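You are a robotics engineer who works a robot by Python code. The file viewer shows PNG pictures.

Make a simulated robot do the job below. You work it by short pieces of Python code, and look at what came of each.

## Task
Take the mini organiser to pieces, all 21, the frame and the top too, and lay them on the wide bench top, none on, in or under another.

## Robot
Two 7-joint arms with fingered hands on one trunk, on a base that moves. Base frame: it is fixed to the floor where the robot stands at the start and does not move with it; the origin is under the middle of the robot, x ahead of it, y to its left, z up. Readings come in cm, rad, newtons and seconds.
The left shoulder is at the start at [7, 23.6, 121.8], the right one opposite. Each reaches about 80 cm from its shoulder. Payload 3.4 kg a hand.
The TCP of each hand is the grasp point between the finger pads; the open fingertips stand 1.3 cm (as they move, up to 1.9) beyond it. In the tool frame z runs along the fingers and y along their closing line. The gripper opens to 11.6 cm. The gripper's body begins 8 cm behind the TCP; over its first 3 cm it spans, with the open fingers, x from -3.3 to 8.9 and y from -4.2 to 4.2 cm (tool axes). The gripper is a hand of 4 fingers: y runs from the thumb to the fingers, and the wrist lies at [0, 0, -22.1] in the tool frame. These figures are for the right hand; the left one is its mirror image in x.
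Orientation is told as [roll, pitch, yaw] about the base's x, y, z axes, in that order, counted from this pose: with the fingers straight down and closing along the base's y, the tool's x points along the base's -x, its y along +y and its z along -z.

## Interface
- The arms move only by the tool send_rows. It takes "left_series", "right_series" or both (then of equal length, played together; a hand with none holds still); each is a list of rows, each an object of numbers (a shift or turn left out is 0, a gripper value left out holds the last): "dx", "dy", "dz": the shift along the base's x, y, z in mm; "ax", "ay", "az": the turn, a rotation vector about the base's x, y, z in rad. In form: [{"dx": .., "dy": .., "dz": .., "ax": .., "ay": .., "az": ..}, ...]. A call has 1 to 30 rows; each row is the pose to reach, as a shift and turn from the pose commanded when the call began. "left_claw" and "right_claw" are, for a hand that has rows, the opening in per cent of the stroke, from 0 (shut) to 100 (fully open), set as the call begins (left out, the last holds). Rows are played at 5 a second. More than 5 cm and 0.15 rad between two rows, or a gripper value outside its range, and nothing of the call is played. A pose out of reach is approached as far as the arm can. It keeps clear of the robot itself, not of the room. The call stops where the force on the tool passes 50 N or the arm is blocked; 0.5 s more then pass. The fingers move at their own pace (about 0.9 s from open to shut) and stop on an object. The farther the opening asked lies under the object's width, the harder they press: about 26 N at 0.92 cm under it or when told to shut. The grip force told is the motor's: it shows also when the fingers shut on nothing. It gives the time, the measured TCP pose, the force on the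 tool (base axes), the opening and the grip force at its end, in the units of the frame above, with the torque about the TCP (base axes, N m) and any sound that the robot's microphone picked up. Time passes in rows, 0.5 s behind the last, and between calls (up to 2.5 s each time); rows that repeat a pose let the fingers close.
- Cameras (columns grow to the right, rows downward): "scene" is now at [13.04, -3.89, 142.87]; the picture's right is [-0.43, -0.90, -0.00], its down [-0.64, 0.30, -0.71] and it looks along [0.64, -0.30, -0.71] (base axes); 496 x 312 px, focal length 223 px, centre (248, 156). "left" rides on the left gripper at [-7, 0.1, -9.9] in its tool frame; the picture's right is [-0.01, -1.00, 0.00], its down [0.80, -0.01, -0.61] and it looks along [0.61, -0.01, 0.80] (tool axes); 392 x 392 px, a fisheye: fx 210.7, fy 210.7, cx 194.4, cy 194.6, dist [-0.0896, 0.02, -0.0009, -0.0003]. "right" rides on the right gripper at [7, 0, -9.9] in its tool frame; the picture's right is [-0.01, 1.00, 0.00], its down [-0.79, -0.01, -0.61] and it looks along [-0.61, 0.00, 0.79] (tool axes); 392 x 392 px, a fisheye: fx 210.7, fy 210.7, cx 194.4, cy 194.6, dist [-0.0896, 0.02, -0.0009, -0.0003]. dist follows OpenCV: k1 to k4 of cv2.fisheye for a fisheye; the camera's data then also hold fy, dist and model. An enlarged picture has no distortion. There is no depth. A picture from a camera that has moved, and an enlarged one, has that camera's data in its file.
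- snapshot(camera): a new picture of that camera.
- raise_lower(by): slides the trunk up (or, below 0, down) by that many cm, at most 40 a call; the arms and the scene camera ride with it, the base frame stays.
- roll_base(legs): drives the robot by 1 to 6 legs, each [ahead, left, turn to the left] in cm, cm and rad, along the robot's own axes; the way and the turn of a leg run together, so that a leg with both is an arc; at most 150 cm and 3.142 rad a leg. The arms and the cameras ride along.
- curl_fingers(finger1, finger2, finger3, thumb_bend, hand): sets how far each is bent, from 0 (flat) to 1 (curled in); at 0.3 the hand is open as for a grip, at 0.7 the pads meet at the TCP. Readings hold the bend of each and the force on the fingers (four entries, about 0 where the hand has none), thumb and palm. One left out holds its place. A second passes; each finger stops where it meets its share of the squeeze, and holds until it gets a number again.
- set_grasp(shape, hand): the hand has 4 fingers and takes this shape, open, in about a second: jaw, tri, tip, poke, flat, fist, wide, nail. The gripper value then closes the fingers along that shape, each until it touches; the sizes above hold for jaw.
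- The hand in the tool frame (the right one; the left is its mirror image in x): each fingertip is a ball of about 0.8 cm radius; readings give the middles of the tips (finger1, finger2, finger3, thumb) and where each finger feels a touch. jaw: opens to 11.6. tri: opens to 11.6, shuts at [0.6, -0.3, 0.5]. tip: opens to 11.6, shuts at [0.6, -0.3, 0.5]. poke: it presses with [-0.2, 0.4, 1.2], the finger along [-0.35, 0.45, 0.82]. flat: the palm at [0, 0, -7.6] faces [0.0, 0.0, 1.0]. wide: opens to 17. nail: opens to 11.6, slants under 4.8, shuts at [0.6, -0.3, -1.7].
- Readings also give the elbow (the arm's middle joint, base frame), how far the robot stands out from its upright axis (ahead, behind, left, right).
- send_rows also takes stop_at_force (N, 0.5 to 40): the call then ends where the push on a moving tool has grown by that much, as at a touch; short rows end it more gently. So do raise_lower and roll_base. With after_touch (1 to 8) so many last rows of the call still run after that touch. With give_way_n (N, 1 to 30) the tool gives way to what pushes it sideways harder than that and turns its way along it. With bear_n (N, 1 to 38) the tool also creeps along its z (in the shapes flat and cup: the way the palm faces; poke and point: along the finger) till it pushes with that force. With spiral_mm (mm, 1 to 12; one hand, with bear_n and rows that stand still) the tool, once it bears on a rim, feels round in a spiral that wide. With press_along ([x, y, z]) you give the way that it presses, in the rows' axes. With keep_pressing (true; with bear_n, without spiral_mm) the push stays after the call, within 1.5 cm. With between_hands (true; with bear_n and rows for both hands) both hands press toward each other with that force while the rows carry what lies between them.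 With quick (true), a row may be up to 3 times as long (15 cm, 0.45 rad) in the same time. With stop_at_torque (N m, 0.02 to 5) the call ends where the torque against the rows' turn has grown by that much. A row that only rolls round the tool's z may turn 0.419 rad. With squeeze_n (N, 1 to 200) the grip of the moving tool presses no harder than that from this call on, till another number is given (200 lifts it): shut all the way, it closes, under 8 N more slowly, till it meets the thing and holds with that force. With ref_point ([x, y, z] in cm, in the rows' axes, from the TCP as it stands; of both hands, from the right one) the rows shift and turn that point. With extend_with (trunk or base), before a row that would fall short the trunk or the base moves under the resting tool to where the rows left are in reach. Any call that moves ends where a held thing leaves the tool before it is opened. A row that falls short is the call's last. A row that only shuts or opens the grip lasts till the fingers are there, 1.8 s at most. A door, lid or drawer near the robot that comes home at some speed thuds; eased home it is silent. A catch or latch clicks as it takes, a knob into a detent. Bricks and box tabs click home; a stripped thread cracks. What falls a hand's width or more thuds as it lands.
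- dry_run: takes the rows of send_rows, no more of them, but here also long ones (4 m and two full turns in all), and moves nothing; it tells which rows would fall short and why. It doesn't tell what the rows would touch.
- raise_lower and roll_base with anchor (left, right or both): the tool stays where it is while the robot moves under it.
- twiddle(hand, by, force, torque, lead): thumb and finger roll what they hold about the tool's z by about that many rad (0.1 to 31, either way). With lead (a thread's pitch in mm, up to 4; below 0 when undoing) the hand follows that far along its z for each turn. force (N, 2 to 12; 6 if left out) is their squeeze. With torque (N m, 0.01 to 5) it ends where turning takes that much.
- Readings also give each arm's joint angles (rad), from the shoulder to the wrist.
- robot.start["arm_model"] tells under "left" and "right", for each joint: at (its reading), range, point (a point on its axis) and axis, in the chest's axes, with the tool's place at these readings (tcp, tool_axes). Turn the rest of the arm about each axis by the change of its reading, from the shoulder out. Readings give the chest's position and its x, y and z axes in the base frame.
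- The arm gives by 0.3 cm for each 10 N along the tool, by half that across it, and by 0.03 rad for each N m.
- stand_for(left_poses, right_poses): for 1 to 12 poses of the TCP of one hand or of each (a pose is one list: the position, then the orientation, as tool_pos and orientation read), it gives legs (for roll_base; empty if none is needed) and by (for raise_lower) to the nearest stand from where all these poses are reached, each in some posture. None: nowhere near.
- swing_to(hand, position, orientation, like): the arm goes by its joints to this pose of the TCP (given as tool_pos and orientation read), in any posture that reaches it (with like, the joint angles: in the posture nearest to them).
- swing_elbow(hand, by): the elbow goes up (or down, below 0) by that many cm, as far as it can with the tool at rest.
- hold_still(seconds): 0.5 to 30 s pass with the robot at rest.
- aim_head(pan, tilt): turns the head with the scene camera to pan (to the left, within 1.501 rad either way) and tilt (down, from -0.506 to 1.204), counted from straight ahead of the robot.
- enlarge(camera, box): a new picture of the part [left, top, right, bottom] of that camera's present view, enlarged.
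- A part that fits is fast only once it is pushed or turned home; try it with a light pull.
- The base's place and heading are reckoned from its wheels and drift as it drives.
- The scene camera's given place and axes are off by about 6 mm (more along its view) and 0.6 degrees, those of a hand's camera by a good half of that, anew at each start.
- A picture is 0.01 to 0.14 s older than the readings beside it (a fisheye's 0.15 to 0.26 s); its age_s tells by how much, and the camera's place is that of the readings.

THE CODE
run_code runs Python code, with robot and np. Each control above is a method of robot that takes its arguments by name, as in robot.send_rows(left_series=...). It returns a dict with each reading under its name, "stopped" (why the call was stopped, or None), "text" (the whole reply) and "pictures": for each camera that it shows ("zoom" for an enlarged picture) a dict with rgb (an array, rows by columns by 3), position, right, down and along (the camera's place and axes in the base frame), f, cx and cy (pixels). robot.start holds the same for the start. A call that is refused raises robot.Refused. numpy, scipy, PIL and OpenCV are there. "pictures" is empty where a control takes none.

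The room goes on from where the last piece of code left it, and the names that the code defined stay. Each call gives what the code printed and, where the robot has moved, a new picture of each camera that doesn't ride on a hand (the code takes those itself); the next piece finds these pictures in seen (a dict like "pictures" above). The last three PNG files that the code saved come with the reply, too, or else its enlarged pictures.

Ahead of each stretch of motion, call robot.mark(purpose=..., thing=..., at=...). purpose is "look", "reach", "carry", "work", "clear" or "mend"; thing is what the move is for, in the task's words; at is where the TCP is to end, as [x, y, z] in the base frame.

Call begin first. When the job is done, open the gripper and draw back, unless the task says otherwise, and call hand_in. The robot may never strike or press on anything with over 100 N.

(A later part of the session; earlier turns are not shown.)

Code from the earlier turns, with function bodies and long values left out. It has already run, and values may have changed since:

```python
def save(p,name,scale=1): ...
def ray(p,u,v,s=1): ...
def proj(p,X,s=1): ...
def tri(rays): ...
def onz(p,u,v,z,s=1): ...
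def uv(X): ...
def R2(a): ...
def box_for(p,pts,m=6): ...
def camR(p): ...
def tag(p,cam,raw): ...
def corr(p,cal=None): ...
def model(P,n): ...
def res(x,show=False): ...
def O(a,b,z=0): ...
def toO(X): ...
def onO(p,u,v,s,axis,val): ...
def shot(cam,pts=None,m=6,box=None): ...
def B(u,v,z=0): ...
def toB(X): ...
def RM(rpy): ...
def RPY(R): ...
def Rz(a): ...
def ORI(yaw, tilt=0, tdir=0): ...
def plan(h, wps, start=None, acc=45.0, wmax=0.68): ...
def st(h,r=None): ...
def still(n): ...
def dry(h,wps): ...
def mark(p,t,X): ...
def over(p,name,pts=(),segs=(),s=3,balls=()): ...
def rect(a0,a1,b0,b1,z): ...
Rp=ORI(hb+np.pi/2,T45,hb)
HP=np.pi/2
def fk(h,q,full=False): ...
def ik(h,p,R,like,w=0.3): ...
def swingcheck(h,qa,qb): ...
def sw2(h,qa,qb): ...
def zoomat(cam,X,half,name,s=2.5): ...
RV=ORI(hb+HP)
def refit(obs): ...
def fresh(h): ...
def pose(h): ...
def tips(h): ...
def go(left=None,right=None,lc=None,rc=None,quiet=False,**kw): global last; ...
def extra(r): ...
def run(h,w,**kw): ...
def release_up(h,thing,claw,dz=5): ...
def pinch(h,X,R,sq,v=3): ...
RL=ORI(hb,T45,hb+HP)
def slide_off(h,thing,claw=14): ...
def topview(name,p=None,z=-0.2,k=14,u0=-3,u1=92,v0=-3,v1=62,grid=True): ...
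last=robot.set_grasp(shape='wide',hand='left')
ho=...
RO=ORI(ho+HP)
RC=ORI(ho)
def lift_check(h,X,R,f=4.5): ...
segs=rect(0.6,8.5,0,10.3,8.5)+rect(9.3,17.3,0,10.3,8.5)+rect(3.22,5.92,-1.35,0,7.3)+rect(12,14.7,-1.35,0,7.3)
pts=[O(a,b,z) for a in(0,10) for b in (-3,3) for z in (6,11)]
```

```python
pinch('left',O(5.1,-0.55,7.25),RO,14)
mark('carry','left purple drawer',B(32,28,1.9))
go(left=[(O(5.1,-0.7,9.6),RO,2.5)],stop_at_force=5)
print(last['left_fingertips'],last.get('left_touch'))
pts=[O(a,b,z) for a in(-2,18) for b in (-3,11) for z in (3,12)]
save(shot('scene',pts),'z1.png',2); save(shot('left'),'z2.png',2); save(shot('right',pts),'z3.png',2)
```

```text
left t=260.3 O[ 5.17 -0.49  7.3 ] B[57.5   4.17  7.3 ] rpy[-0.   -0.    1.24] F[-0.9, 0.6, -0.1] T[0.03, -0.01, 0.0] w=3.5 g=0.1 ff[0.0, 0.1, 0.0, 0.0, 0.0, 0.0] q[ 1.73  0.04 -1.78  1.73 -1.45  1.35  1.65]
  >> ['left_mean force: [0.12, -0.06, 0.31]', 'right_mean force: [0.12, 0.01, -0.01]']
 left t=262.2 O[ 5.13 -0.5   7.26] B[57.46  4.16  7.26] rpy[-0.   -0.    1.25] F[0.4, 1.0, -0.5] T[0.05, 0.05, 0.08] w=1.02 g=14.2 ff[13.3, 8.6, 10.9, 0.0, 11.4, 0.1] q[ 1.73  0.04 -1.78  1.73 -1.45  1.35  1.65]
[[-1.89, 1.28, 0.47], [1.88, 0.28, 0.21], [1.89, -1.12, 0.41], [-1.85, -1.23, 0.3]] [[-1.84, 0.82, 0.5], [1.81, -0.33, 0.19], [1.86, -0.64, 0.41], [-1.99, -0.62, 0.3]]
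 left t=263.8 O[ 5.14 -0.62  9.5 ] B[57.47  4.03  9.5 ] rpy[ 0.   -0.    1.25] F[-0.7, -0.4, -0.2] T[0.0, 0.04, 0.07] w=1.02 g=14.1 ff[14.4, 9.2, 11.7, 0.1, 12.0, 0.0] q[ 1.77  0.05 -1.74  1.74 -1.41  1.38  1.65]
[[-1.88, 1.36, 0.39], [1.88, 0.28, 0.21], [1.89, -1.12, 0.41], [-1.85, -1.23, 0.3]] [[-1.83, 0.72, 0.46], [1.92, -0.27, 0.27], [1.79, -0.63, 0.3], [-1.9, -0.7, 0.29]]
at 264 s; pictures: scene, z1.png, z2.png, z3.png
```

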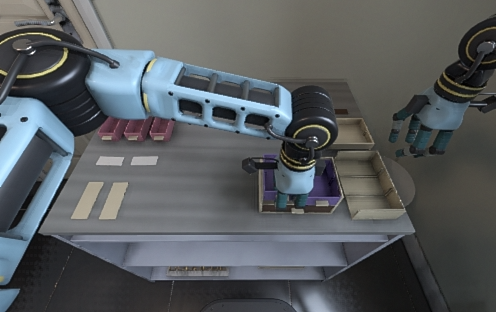

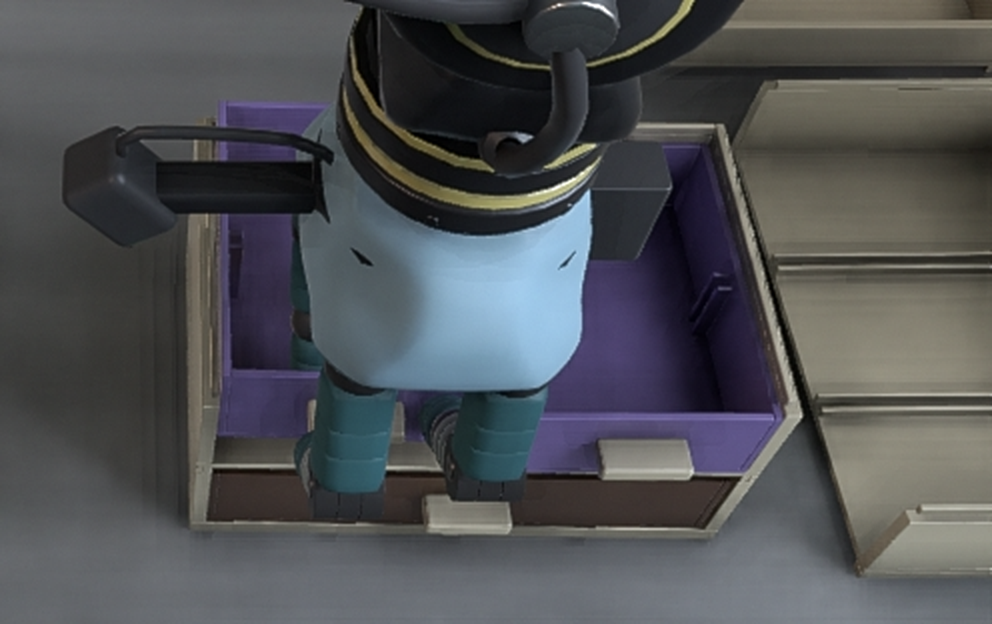

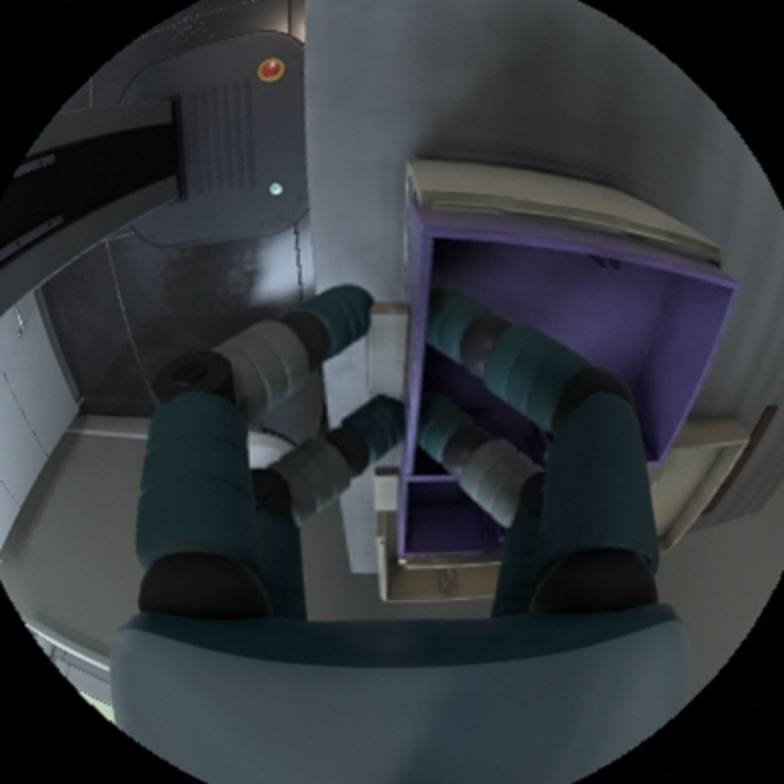

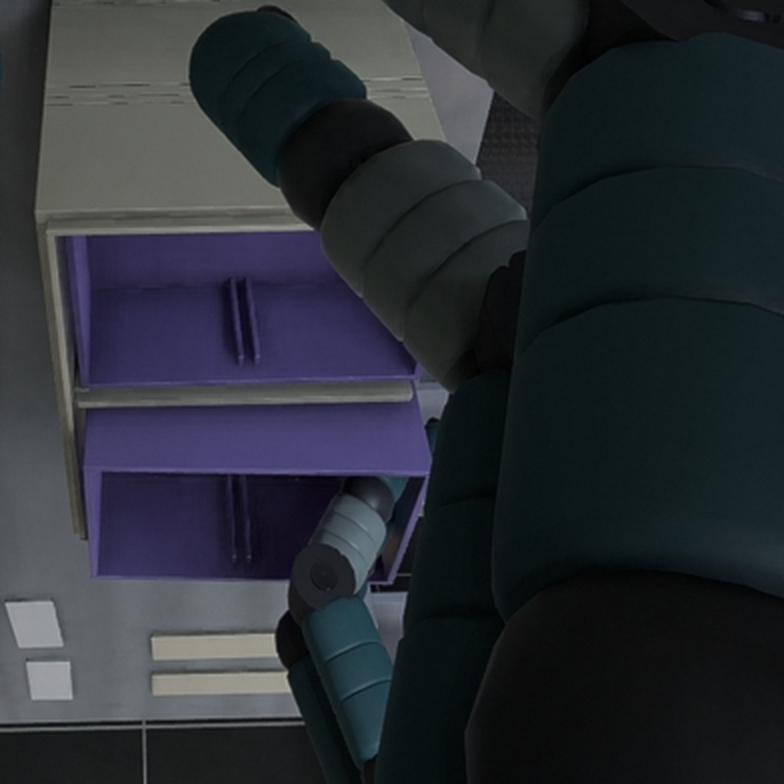

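```python
run('left',[(O(5.1,-0.7,14.5),RO,8,1.5),(O(-9,3,13.5),RO,20,6),(B(32,28,9.5),RV,20,4),(B(32,28,2.9),RV,8)])
go(left=[(B(32,28,1.2),RV,1.5)],stop_at_force=2.5)
save(shot('left'),'z1.png',2)
release_up('left','left purple drawer',20)
mark('reach','right purple drawer',O(13.85,-0.55,7.25))
run('left',[(O(-6,6,14.5),RO,23,8),(O(13.85,-0.6,14.5),RO,23,2.5),(O(13.85,-0.6,10.9),RO,8)])
pts=[O(a,b,z) for a in(9,19) for b in (-3,3) for z in (6,11)]
over(shot('left',pts),'z2.png',segs=segs,balls=tips('left'),s=2.5)
over(shot('scene',pts),'z3.png',segs=segs,balls=tips('left'),s=2)
```

```text
left t=268.2 O[-20.7   22.94   2.98] B[32.02 28.02  2.98] rpy[0.   0.   1.25] F[0.5, 0.1, -1.0] T[0.03, 0.06, 0.01] w=0.98 g=13.8 ff[14.4, 9.0, 10.1, 0.0, 13.3, 0.0] q[ 1.56  0.46 -1.8   1.11 -1.48  1.36  0.64]
  >> ['stopped in row 6 (left hand): the force on the tool changed by as much as was asked; the commanded pose now li']
 left t=269.9 O[-20.73  22.93   1.96] B[31.99 28.01  1.96] rpy[ 0.   -0.    1.26] F[0.3, -0.3, 0.8] T[0.01, -0.02, -0.02] w=1.0 g=13.4 ff[14.3, 9.3, 10.0, 0.0, 13.7, 0.0] q[ 1.54  0.45 -1.8   1.09 -1.48  1.34  0.64]
 left t=276.0 O[13.94 -0.56 11.07] B[66.27  3.95 11.07] rpy[-0.   -0.01  1.24] F[-0.5, 0.0, -0.6] T[0.0, 0.0, 0.03] w=3.38 g=0.0 ff[0.1, 0.0, 0.1, 0.0, 0.0, 0.1] q[ 1.74 -0.27 -1.69  1.36 -1.38  1.45  1.59]
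at 276 s; pictures: scene, z1.png, z2.png, z3.png
```

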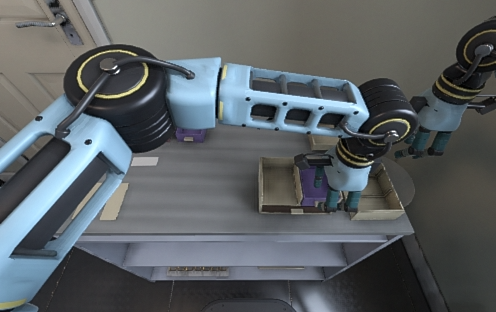

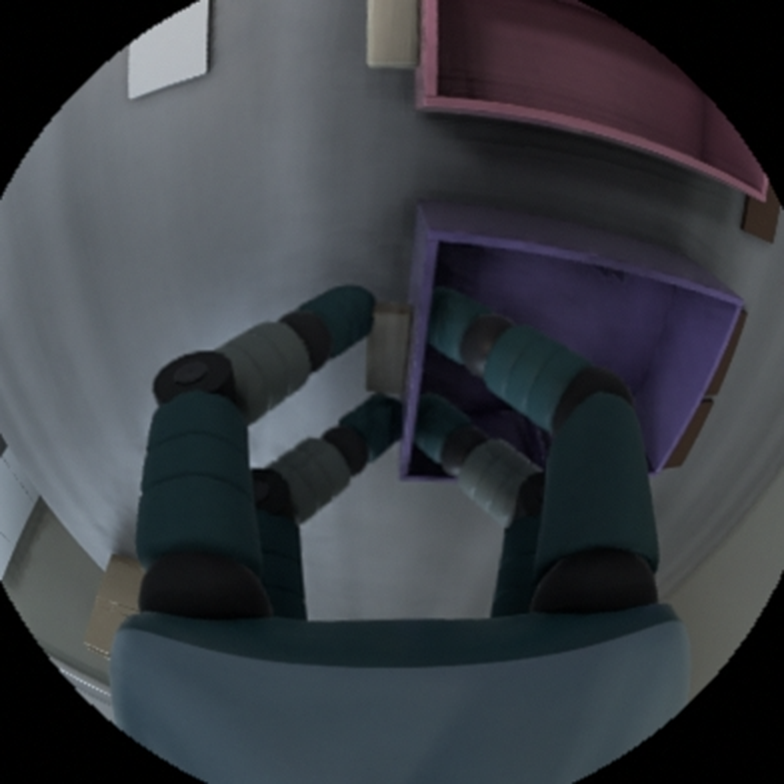

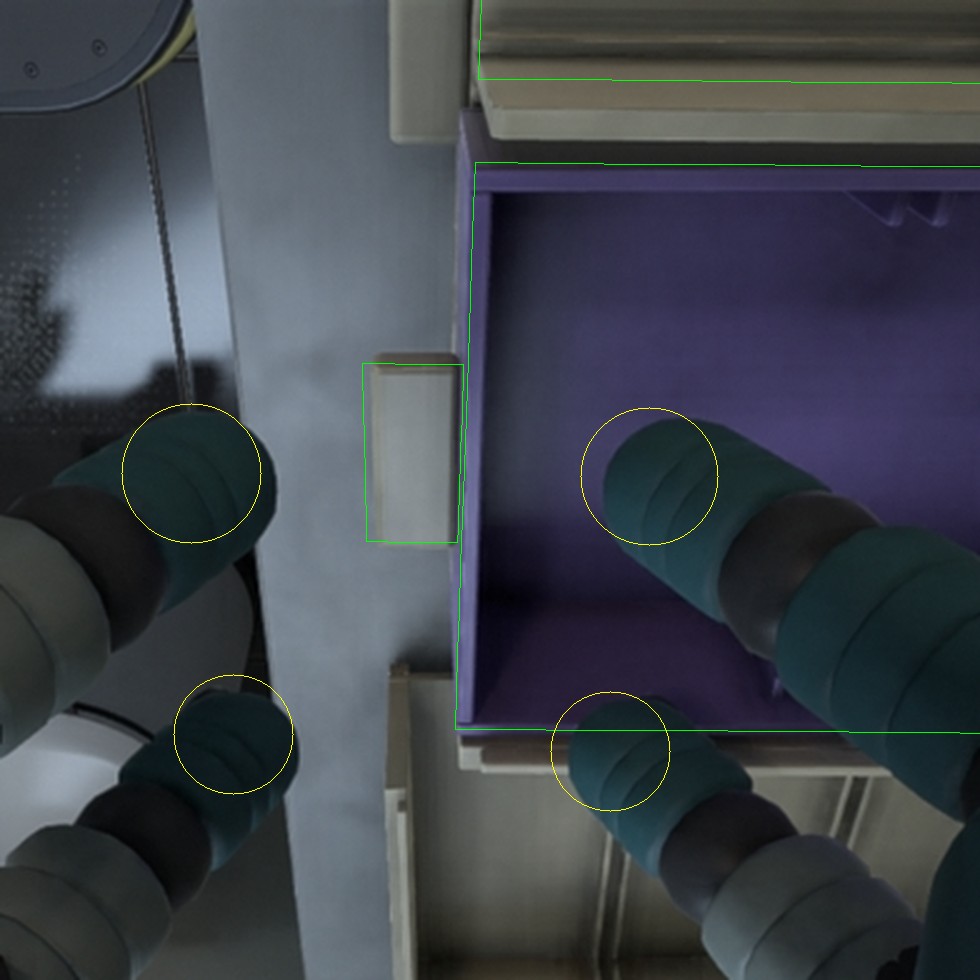

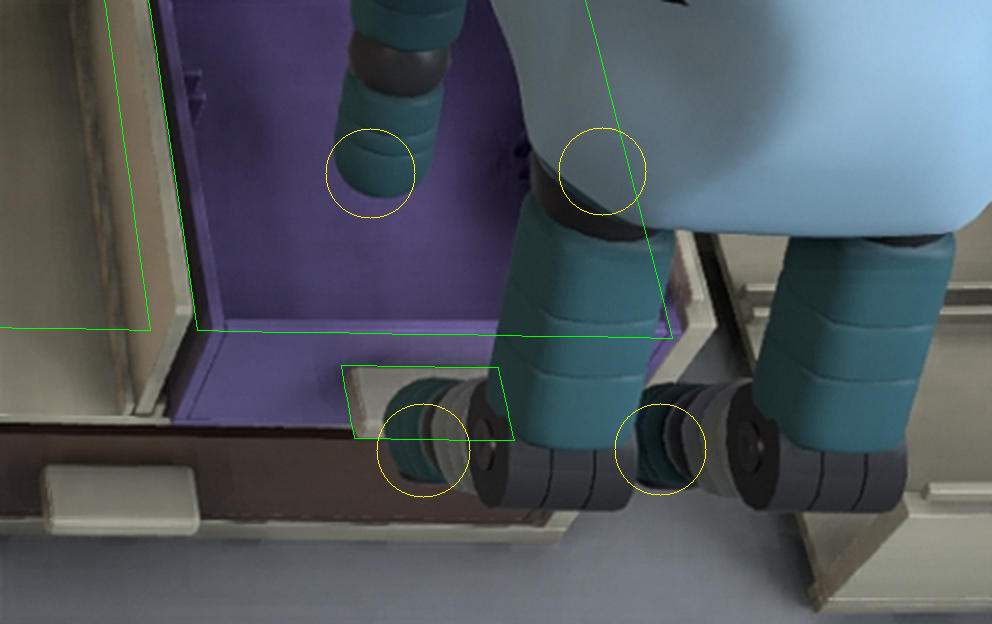

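```python
pinch('left',O(13.9,-0.75,7.25),RO,14)
t=last['left_touch']; assert all(x is not None for x in t)
mark('carry','right purple drawer',B(42.5,28,1.9))
go(left=[(O(13.9,-0.85,9.6),RO,2.5)],stop_at_force=5)
ff=last['left_finger forces']; assert not last['stopped'] and min(ff[0],ff[1],ff[2],ff[4])>5
run('left',[(O(13.9,-0.85,14.8),RO,8,1.5),(O(-4,6,14.5),RO,20,6),(B(42.5,28,12),RV,20,4),(B(42.5,28,2.9),RV,8)])
go(left=[(B(42.5,28,1.2),RV,1.5)],stop_at_force=2.5)
save(shot('left'),'z1.png',2)
pts=[O(a,b,z) for a in(0,18) for b in (-1,11) for z in (0,10)]
S8=shot('scene',pts); over(S8,'z2.png',segs=rect(0,17.86,0,10.9,9.1)+rect(0,17.86,0,10.9,0)[:1],s=3)
```

```text
left t=278.1 O[13.98 -0.77  7.24] B[66.31  3.74  7.24] rpy[-0.   -0.01  1.24] F[-0.9, -0.2, 0.4] T[0.01, -0.01, -0.04] w=3.38 g=0.0 ff[0.0, 0.1, 0.0, 0.0, 0.0, 0.0] q[ 1.68 -0.28 -1.75  1.36 -1.43  1.39  1.6 ]
  >> ['left_mean force: [0.36, 0.16, 0.29]', 'right_mean force: [-0.07, -0.05, -0.05]']
 left t=279.8 O[13.99 -0.78  7.23] B[66.31  3.73  7.23] rpy[-0.   -0.01  1.24] F[-0.2, 0.6, 0.6] T[0.02, 0.02, 0.04] w=0.76 g=14.2 ff[12.9, 9.0, 10.3, 0.0, 11.9, 0.0] q[ 1.68 -0.28 -1.75  1.36 -1.43  1.39  1.6 ]
[[-1.85, 1.42, 0.49], [1.94, 0.3, 0.24], [1.91, -0.99, 0.38], [-1.91, -1.07, 0.4]] [[-1.85, 0.91, 0.56], [1.89, -0.3, 0.38], [1.84, -0.51, 0.4], [-1.8, -0.5, 0.41]]
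 left t=281.4 O[13.97 -0.93  9.69] B[66.3   3.58  9.69] rpy[ 0.   -0.01  1.24] F[0.3, 1.5, -0.9] T[0.07, 0.07, 0.1] w=0.7 g=14.2 ff[15.6, 9.7, 12.4, 0.0, 12.6, 0.0] q[ 1.72 -0.27 -1.71  1.36 -1.4   1.43  1.59]
 left t=286.0 O[-10.19  23.27   3.  ] B[42.53 28.17  3.  ] rpy[-0.01 -0.    1.25] F[-0.4, -0.6, -0.7] T[0.0, 0.01, 0.04] w=0.73 g=14.2 ff[15.0, 9.8, 10.1, 0.0, 14.5, 0.0] q[ 1.52  0.16 -1.76  0.91 -1.5   1.38  0.74]
  >> ['stopped in row 6 (left hand): the force on the tool changed by as much as was asked; the commanded pose now li']
 left t=287.7 O[-10.22  23.09   1.95] B[42.51 27.99  1.95] rpy[-0.01 -0.    1.25] F[0.4, -0.8, 1.4] T[0.04, -0.04, 0.0] w=0.68 g=14.1 ff[16.1, 8.8, 9.1, 0.0, 15.2, 0.0] q[ 1.5   0.16 -1.76  0.9  -1.5   1.36  0.74]
at 288 s; pictures: scene, z1.png, z2.png
```

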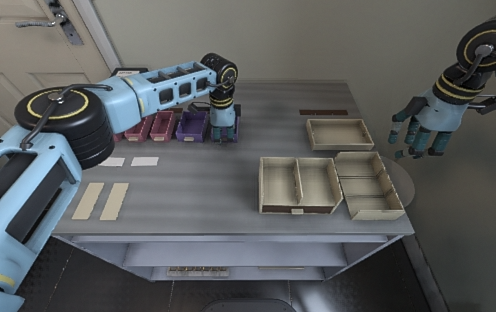

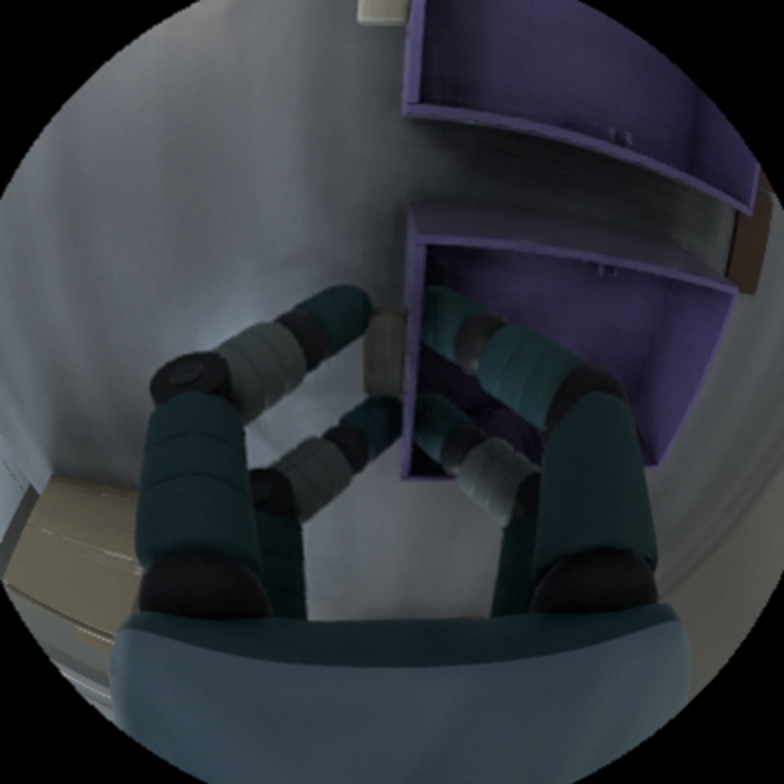

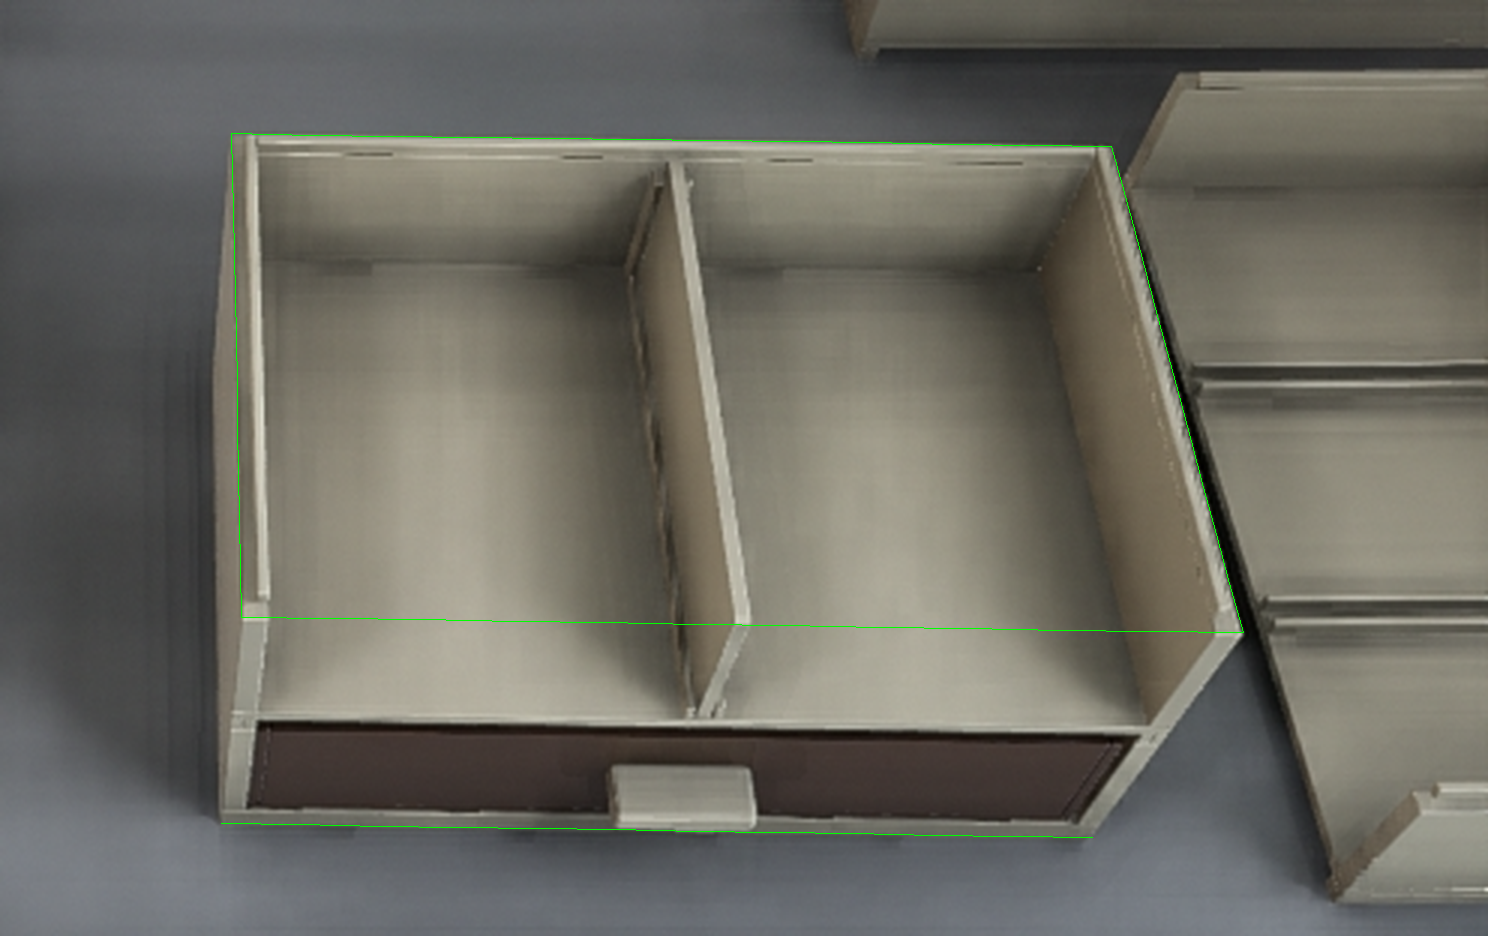

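```python
release_up('left','right purple drawer',20)
mark('reach','upright of the middle tier',O(8.85,5.2,8.1))
run('left',[(O(-2,16,14.5),ORI(ho+0.9),23,6),(O(8.85,5.2,14.5),RC,23,2.5),(O(8.85,5.2,11),RC,8)],lc=10)
pts=[O(a,b,z) for a in(4,14) for b in (0,11) for z in (8,12)]
over(shot('left',pts),'z1.png',segs=[(O(8.93,0,8.9),O(8.93,10.4,8.9))],balls=tips('left'),s=2)
pinch('left',O(8.85,5.2,8.1),RC,12)
mark('carry','upright of the middle tier',B(21,8.2,2.15))
lift_check('left',O(8.85,5.2,12.1),RC)
run('left',[(O(8.85,5.2,15.5),RC,12,1.5),(O(-8,5,14.5),RC,23,6),(B(22.3,8.2,7),RL,23,3),(B(21,8.2,2.15),RL,7)])
save(shot('left'),'z2.png',2)
```

```text
left t=294.0 O[ 8.81  5.09 10.97] B[61.23  9.68 10.97] rpy[-0.   -0.01 -0.33] F[0.2, -0.6, 0.1] T[-0.01, -0.02, -0.02] w=1.65 g=0.1 ff[0.0, 0.0, 0.1, 0.0, 0.0, 0.0] q[ 1.66 -0.09 -1.63  1.39 -1.48  1.51 -0.11]
 left t=295.7 O[8.73 5.09 8.16] B[61.15  9.68  8.16] rpy[-0.   -0.01 -0.33] F[0.4, 0.1, 0.5] T[0.01, -0.01, 0.04] w=1.65 g=0.0 ff[0.0, 0.1, 0.0, 0.0, 0.0, 0.1] q[ 1.61 -0.09 -1.68  1.38 -1.52  1.46 -0.11]
  >> ['left_mean force: [-0.35, -0.54, 0.33]', 'right_mean force: [0.06, 0.0, -0.14]']
 left t=296.9 O[8.76 5.09 8.13] B[61.18  9.68  8.13] rpy[-0.   -0.01 -0.33] F[-0.7, -0.5, 0.8] T[-0.01, 0.0, -0.03] w=0.0 g=11.7 ff[10.4, 10.6, 10.7, 0.1, 10.8, 0.0] q[ 1.61 -0.09 -1.68  1.38 -1.52  1.46 -0.11]
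[[-1.89, 0.72, 0.42], [1.89, 0.76, 0.38], [1.93, -0.66, 0.42], [-1.92, -0.8, 0.38]] [[-1.91, 0.2, 0.42], [1.89, 0.14, 0.35], [1.92, -0.15, 0.38], [-1.9, -0.03, 0.4]]
 left t=299.3 O[ 8.85  5.1  12.15] B[61.27  9.69 12.15] rpy[-0.01 -0.01 -0.33] F[-0.2, 0.1, 0.0] T[0.0, -0.04, -0.01] w=0.0 g=12.4 ff[11.3, 11.0, 10.9, 0.1, 11.3, 0.0] q[ 1.67 -0.09 -1.62  1.39 -1.47  1.53 -0.11]
 left t=303.4 O[-31.4    2.88   2.08] B[20.99  8.13  2.08] rpy[ 0.79 -0.   -0.32] F[0.7, -0.4, 0.2] T[0.05, -0.03, 0.03] w=0.0 g=12.5 ff[11.3, 10.9, 11.0, 0.0, 11.2, 0.0] q[ 1.73  0.6  -2.23  1.99 -1.84  1.77 -0.16]
at 303 s; pictures: scene, z1.png, z2.png
```

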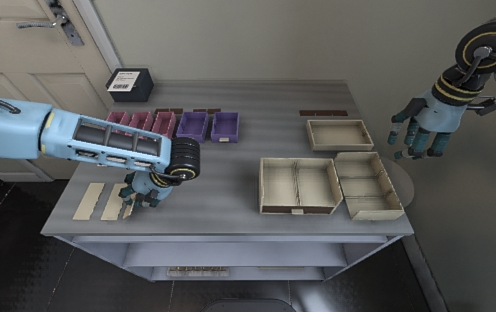

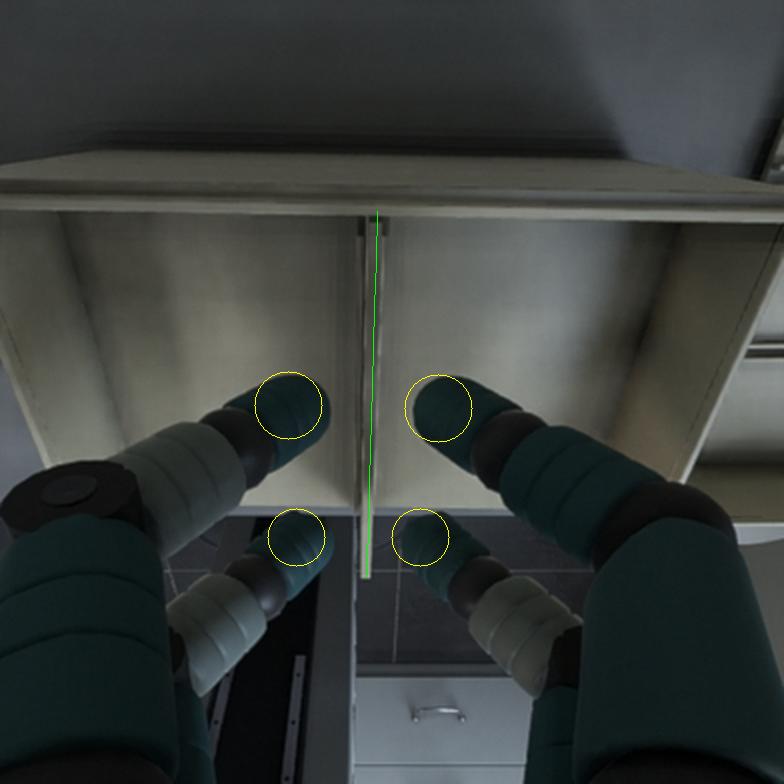

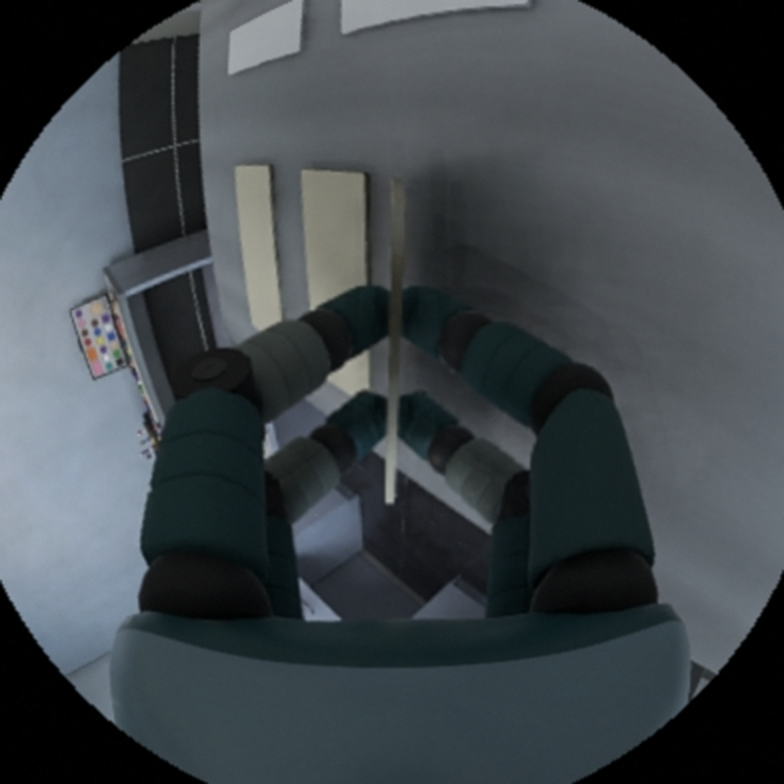

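```python
slide_off('left','upright of the middle tier',claw=10)
RH=ORI(ho+HP,np.radians(52),ho-HP)
mark('reach','bottom tier of the frame (to hold it)',O(1.35,5.45,4.1))
run('left',[(B(32,9,11),ORI(ho+0.6,0.1,ho-HP),23,5),(O(-7,5.45,9.5),ORI(ho+HP,0.75,ho-HP),23)])
go(left=[(O(-4.5,5.45,7.8),RH,5),(O(-1.5,5.45,5.6),RH,6)],lc=100,squeeze_n=24,quiet=True)
go(left=[(O(1.35,5.45,4.1),RH,3)],stop_at_force=3)
assert not last['stopped']
segs=rect(0,17.86,0,10.9,4.3)+rect(0,17.86,0,10.9,-0.3)[3:]+[(O(0,0,-.3),O(0,0,8.8)),(O(0,10.9,-.3),O(0,10.9,8.8))]
over(shot('left'),'z1.png',segs=segs,balls=tips('left'),s=2.5)
pts=[O(a,b,z) for a in(-12,10) for b in (-4,14) for z in (0,10)]
over(shot('scene',pts),'z2.png',segs=segs,balls=tips('left'),s=2.5)
```

```text
left t=309.3 O[-7.05  5.14  9.51] B[45.37  9.99  9.51] rpy[0.   0.74 1.25] F[0.1, -0.3, -0.5] T[-0.01, 0.0, 0.01] w=1.73 g=0.0 ff[0.1, 0.0, 0.1, 0.0, 0.0, 0.0] q[ 1.56  0.97 -1.76  2.07 -1.22  0.77  0.86]
 left t=313.1 O[1.26 5.49 4.14] B[53.69 10.2   4.14] rpy[-0.01  0.9   1.24] F[0.0, -1.3, -0.6] T[0.01, -0.02, -0.03] w=16.64 g=0.1 ff[0.1, 0.0, 0.1, 0.0, 0.0, 0.0] q[ 1.38  0.72 -1.82  1.91 -1.23  0.47  0.8 ]
at 313 s; pictures: scene, z1.png, z2.png
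```

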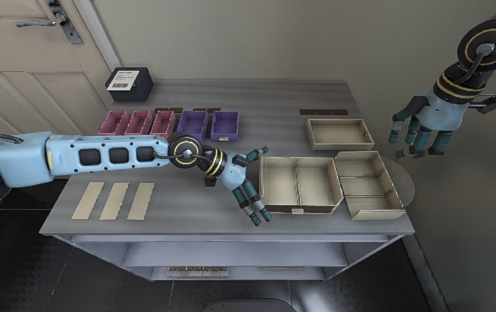

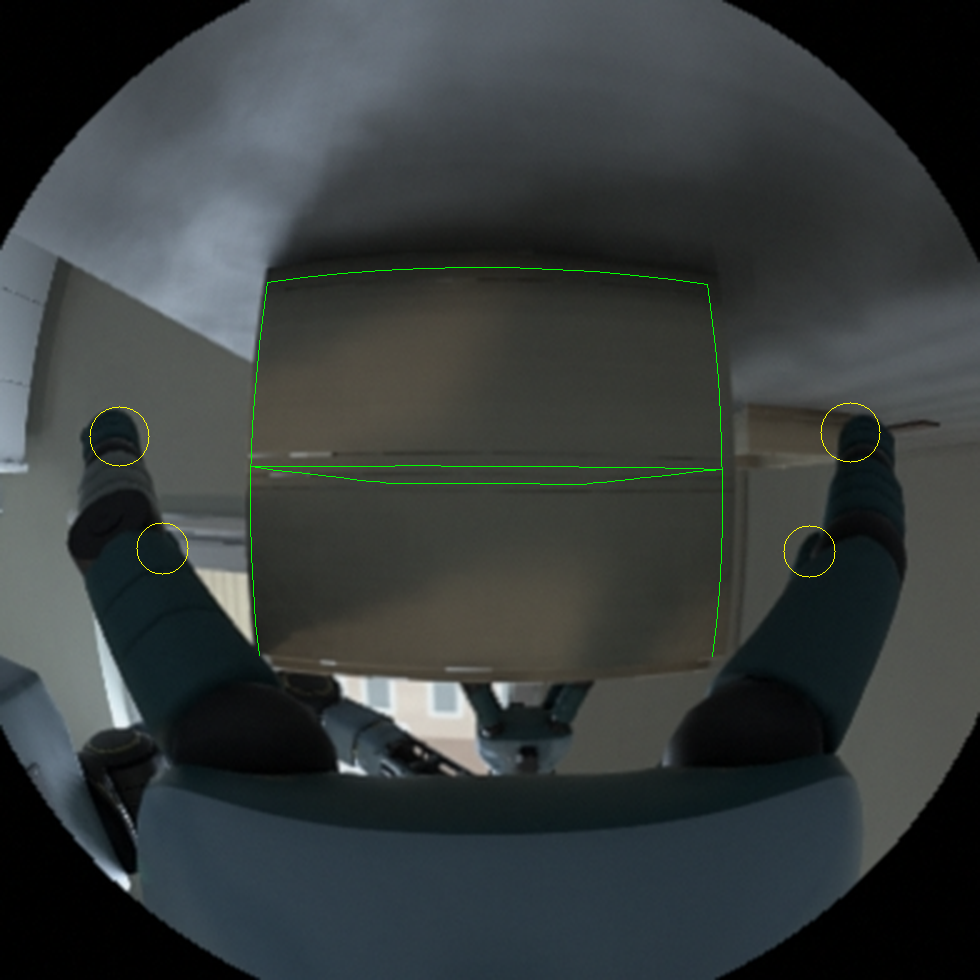

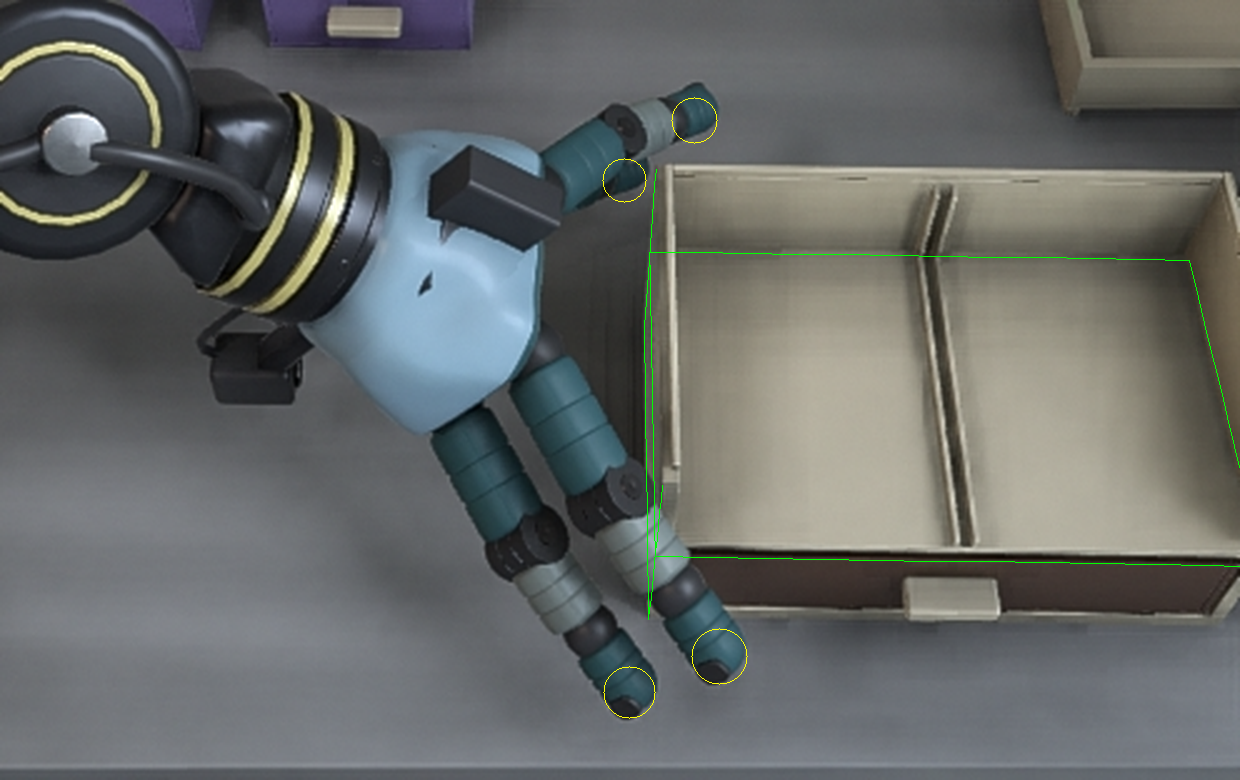

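```python
last=robot.curl_fingers(hand='left',finger1=0.7,thumb_bend=0.7); extra(last); st('left')
print([toO(t) for t in tips('left')],last.get('left_touch'),last['left_bend'])
ff=last['left_finger forces']; assert ff[0]>8 and ff[4]>8
mark('reach','middle tier of the frame',O(5.5,10.65,7.25))
run('right',[(O(10,10.65,15),RO,23,3),(O(5.5,10.65,14),RO,15,1.5),(O(5.5,10.65,11.2),RO,8)],rc=11)
print([toO(t) for t in tips('right')])
pts=[O(a,b,z) for a in(-8,18) for b in (-2,15) for z in (0,14)]
segs=rect(0,17.86,0,10.9,8.8)
over(shot('scene',pts),'z1.png',segs=segs,balls=list(tips('left'))+list(tips('right')),s=2.5)
pts=[O(a,b,z) for a in(0,12) for b in (6,16) for z in (5,12)]
over(shot('right',pts),'z2.png',segs=segs+[(O(8.93,0,5.1),O(8.93,10.4,5.1))],balls=tips('right'),s=2.5)
```

```text
>> ['left_mean force: [0.03, -0.05, 0.37]', 'right_mean force: [0.02, -0.04, 0.06]']
 left t=314.5 O[1.26 5.5  4.11] B[53.69 10.22  4.11] rpy[-0.01  0.9   1.24] F[1.0, 0.5, -0.2] T[0.0, 0.0, -0.01] w=4.94 g=0.3 ff[0.1, 0.1, 0.0, 0.0, 0.6, 0.0] q[ 1.38  0.72 -1.82  1.91 -1.23  0.47  0.8 ]
[array([ 0.79, -0.45,  2.19]), array([ 1.56, -3.94,  6.49]), array([ 1.44, 14.76,  6.51]), array([0.45, 6.03, 2.48])] [None, None, None, [-1.69, 0.21, 0.52]] [0.35, 0.0, 0.0, 0.73]
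Traceback (most recent call last):
  File "code67", line 4, in <module>
    ff=last['left_finger forces']; assert ff[0]>8 and ff[4]>8
                                          ^^^^^^^^^^^^^^^^^^^
AssertionError
at 315 s; pictures: scene
```

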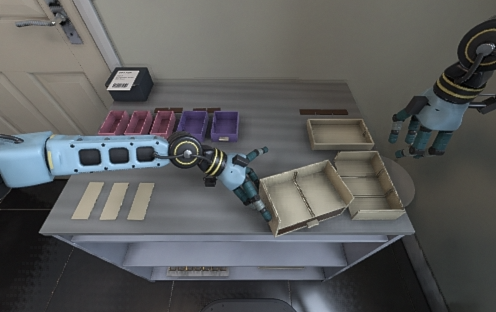

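```python
print(last['text'])
pts=[B(u,v,z) for u in(44,90) for v in (-3,27) for z in (0,10)]
S9=shot('scene',pts); save(S9,'z1.png',3)
pts=[B(u,v,z) for u in(50,78) for v in (-2,22) for z in (0,10)]
R9=shot('right',pts); save(R9,'z2.png',2.5)
L9=shot('left'); save(L9,'z3.png',2.5)
```

```text
time: 314.5
left_tool_pos: [58.9, -48.37, 83.86]
left_orientation: [-0.006, 0.9, 1.238]
left_force: [1.0, 0.5, -0.2]
left_mean force: [0.03, -0.05, 0.37]
left_torque: [0.0, 0.0, -0.01]
left_gripper_width: 4.94
left_grasp_force: 0.3
left_shape: fingers
left_bend: [0.35, 0.0, 0.0, 0.73]
left_finger forces: [0.1, 0.1, 0.0, 0.0, 0.6, 0.0]
left_fingertips: [[-1.93, 5.91, 0.76], [1.92, 9.41, -1.29], [1.91, -9.29, -1.35], [-1.89, -0.57, 0.33]]
left_touch: [-, -, -, [-1.69, 0.21, 0.52]]
left_joint angles: [1.384, 0.724, -1.819, 1.911, -1.234, 0.475, 0.801]
left_elbow: [61.02, -3.18, 107.28]
right_tool_pos: [52.35, -77.34, 95.59]
right_orientation: [0.006, -0.006, 1.219]
right_force: [-0.5, 0.7, 0.5]
right_mean force: [0.02, -0.04, 0.06]
right_torque: [0.02, -0.03, -0.04]
right_gripper_width: 2.45
right_grasp_force: 0.0
right_shape: wide
right_bend: [0.62, 0.62, 0.62, 0.61]
right_finger forces: [0.1, 0.0, 0.0, 0.1, 0.1, 0.0]
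right_fingertips: [[1.91, 2.05, 0.46], [-1.89, 2.02, 0.48], [-1.96, -1.95, 0.45], [1.91, -2.02, 0.4]]
right_joint angles: [1.436, 1.274, -1.239, 1.906, -1.534, 1.775, 0.668]
right_elbow: [23.08, -83.78, 111.79]
trunk travel left (down, up): [-62.9, 31.1]
robot x, y, heading: [21.42, -31.64, -0.314]
stands out: [51.2, 26.3, 46.3, 55.8]
chest position: [21.68, -32.06, 112.04]
chest axes: [[0.9511, -0.3089, -0.0027], [0.3089, 0.9511, 0.0008], [0.0023, -0.0016, 1.0]]
head pan, tilt: [-0.002, 0.92]
at 315 s; pictures: z1.png, z2.png, z3.png
```

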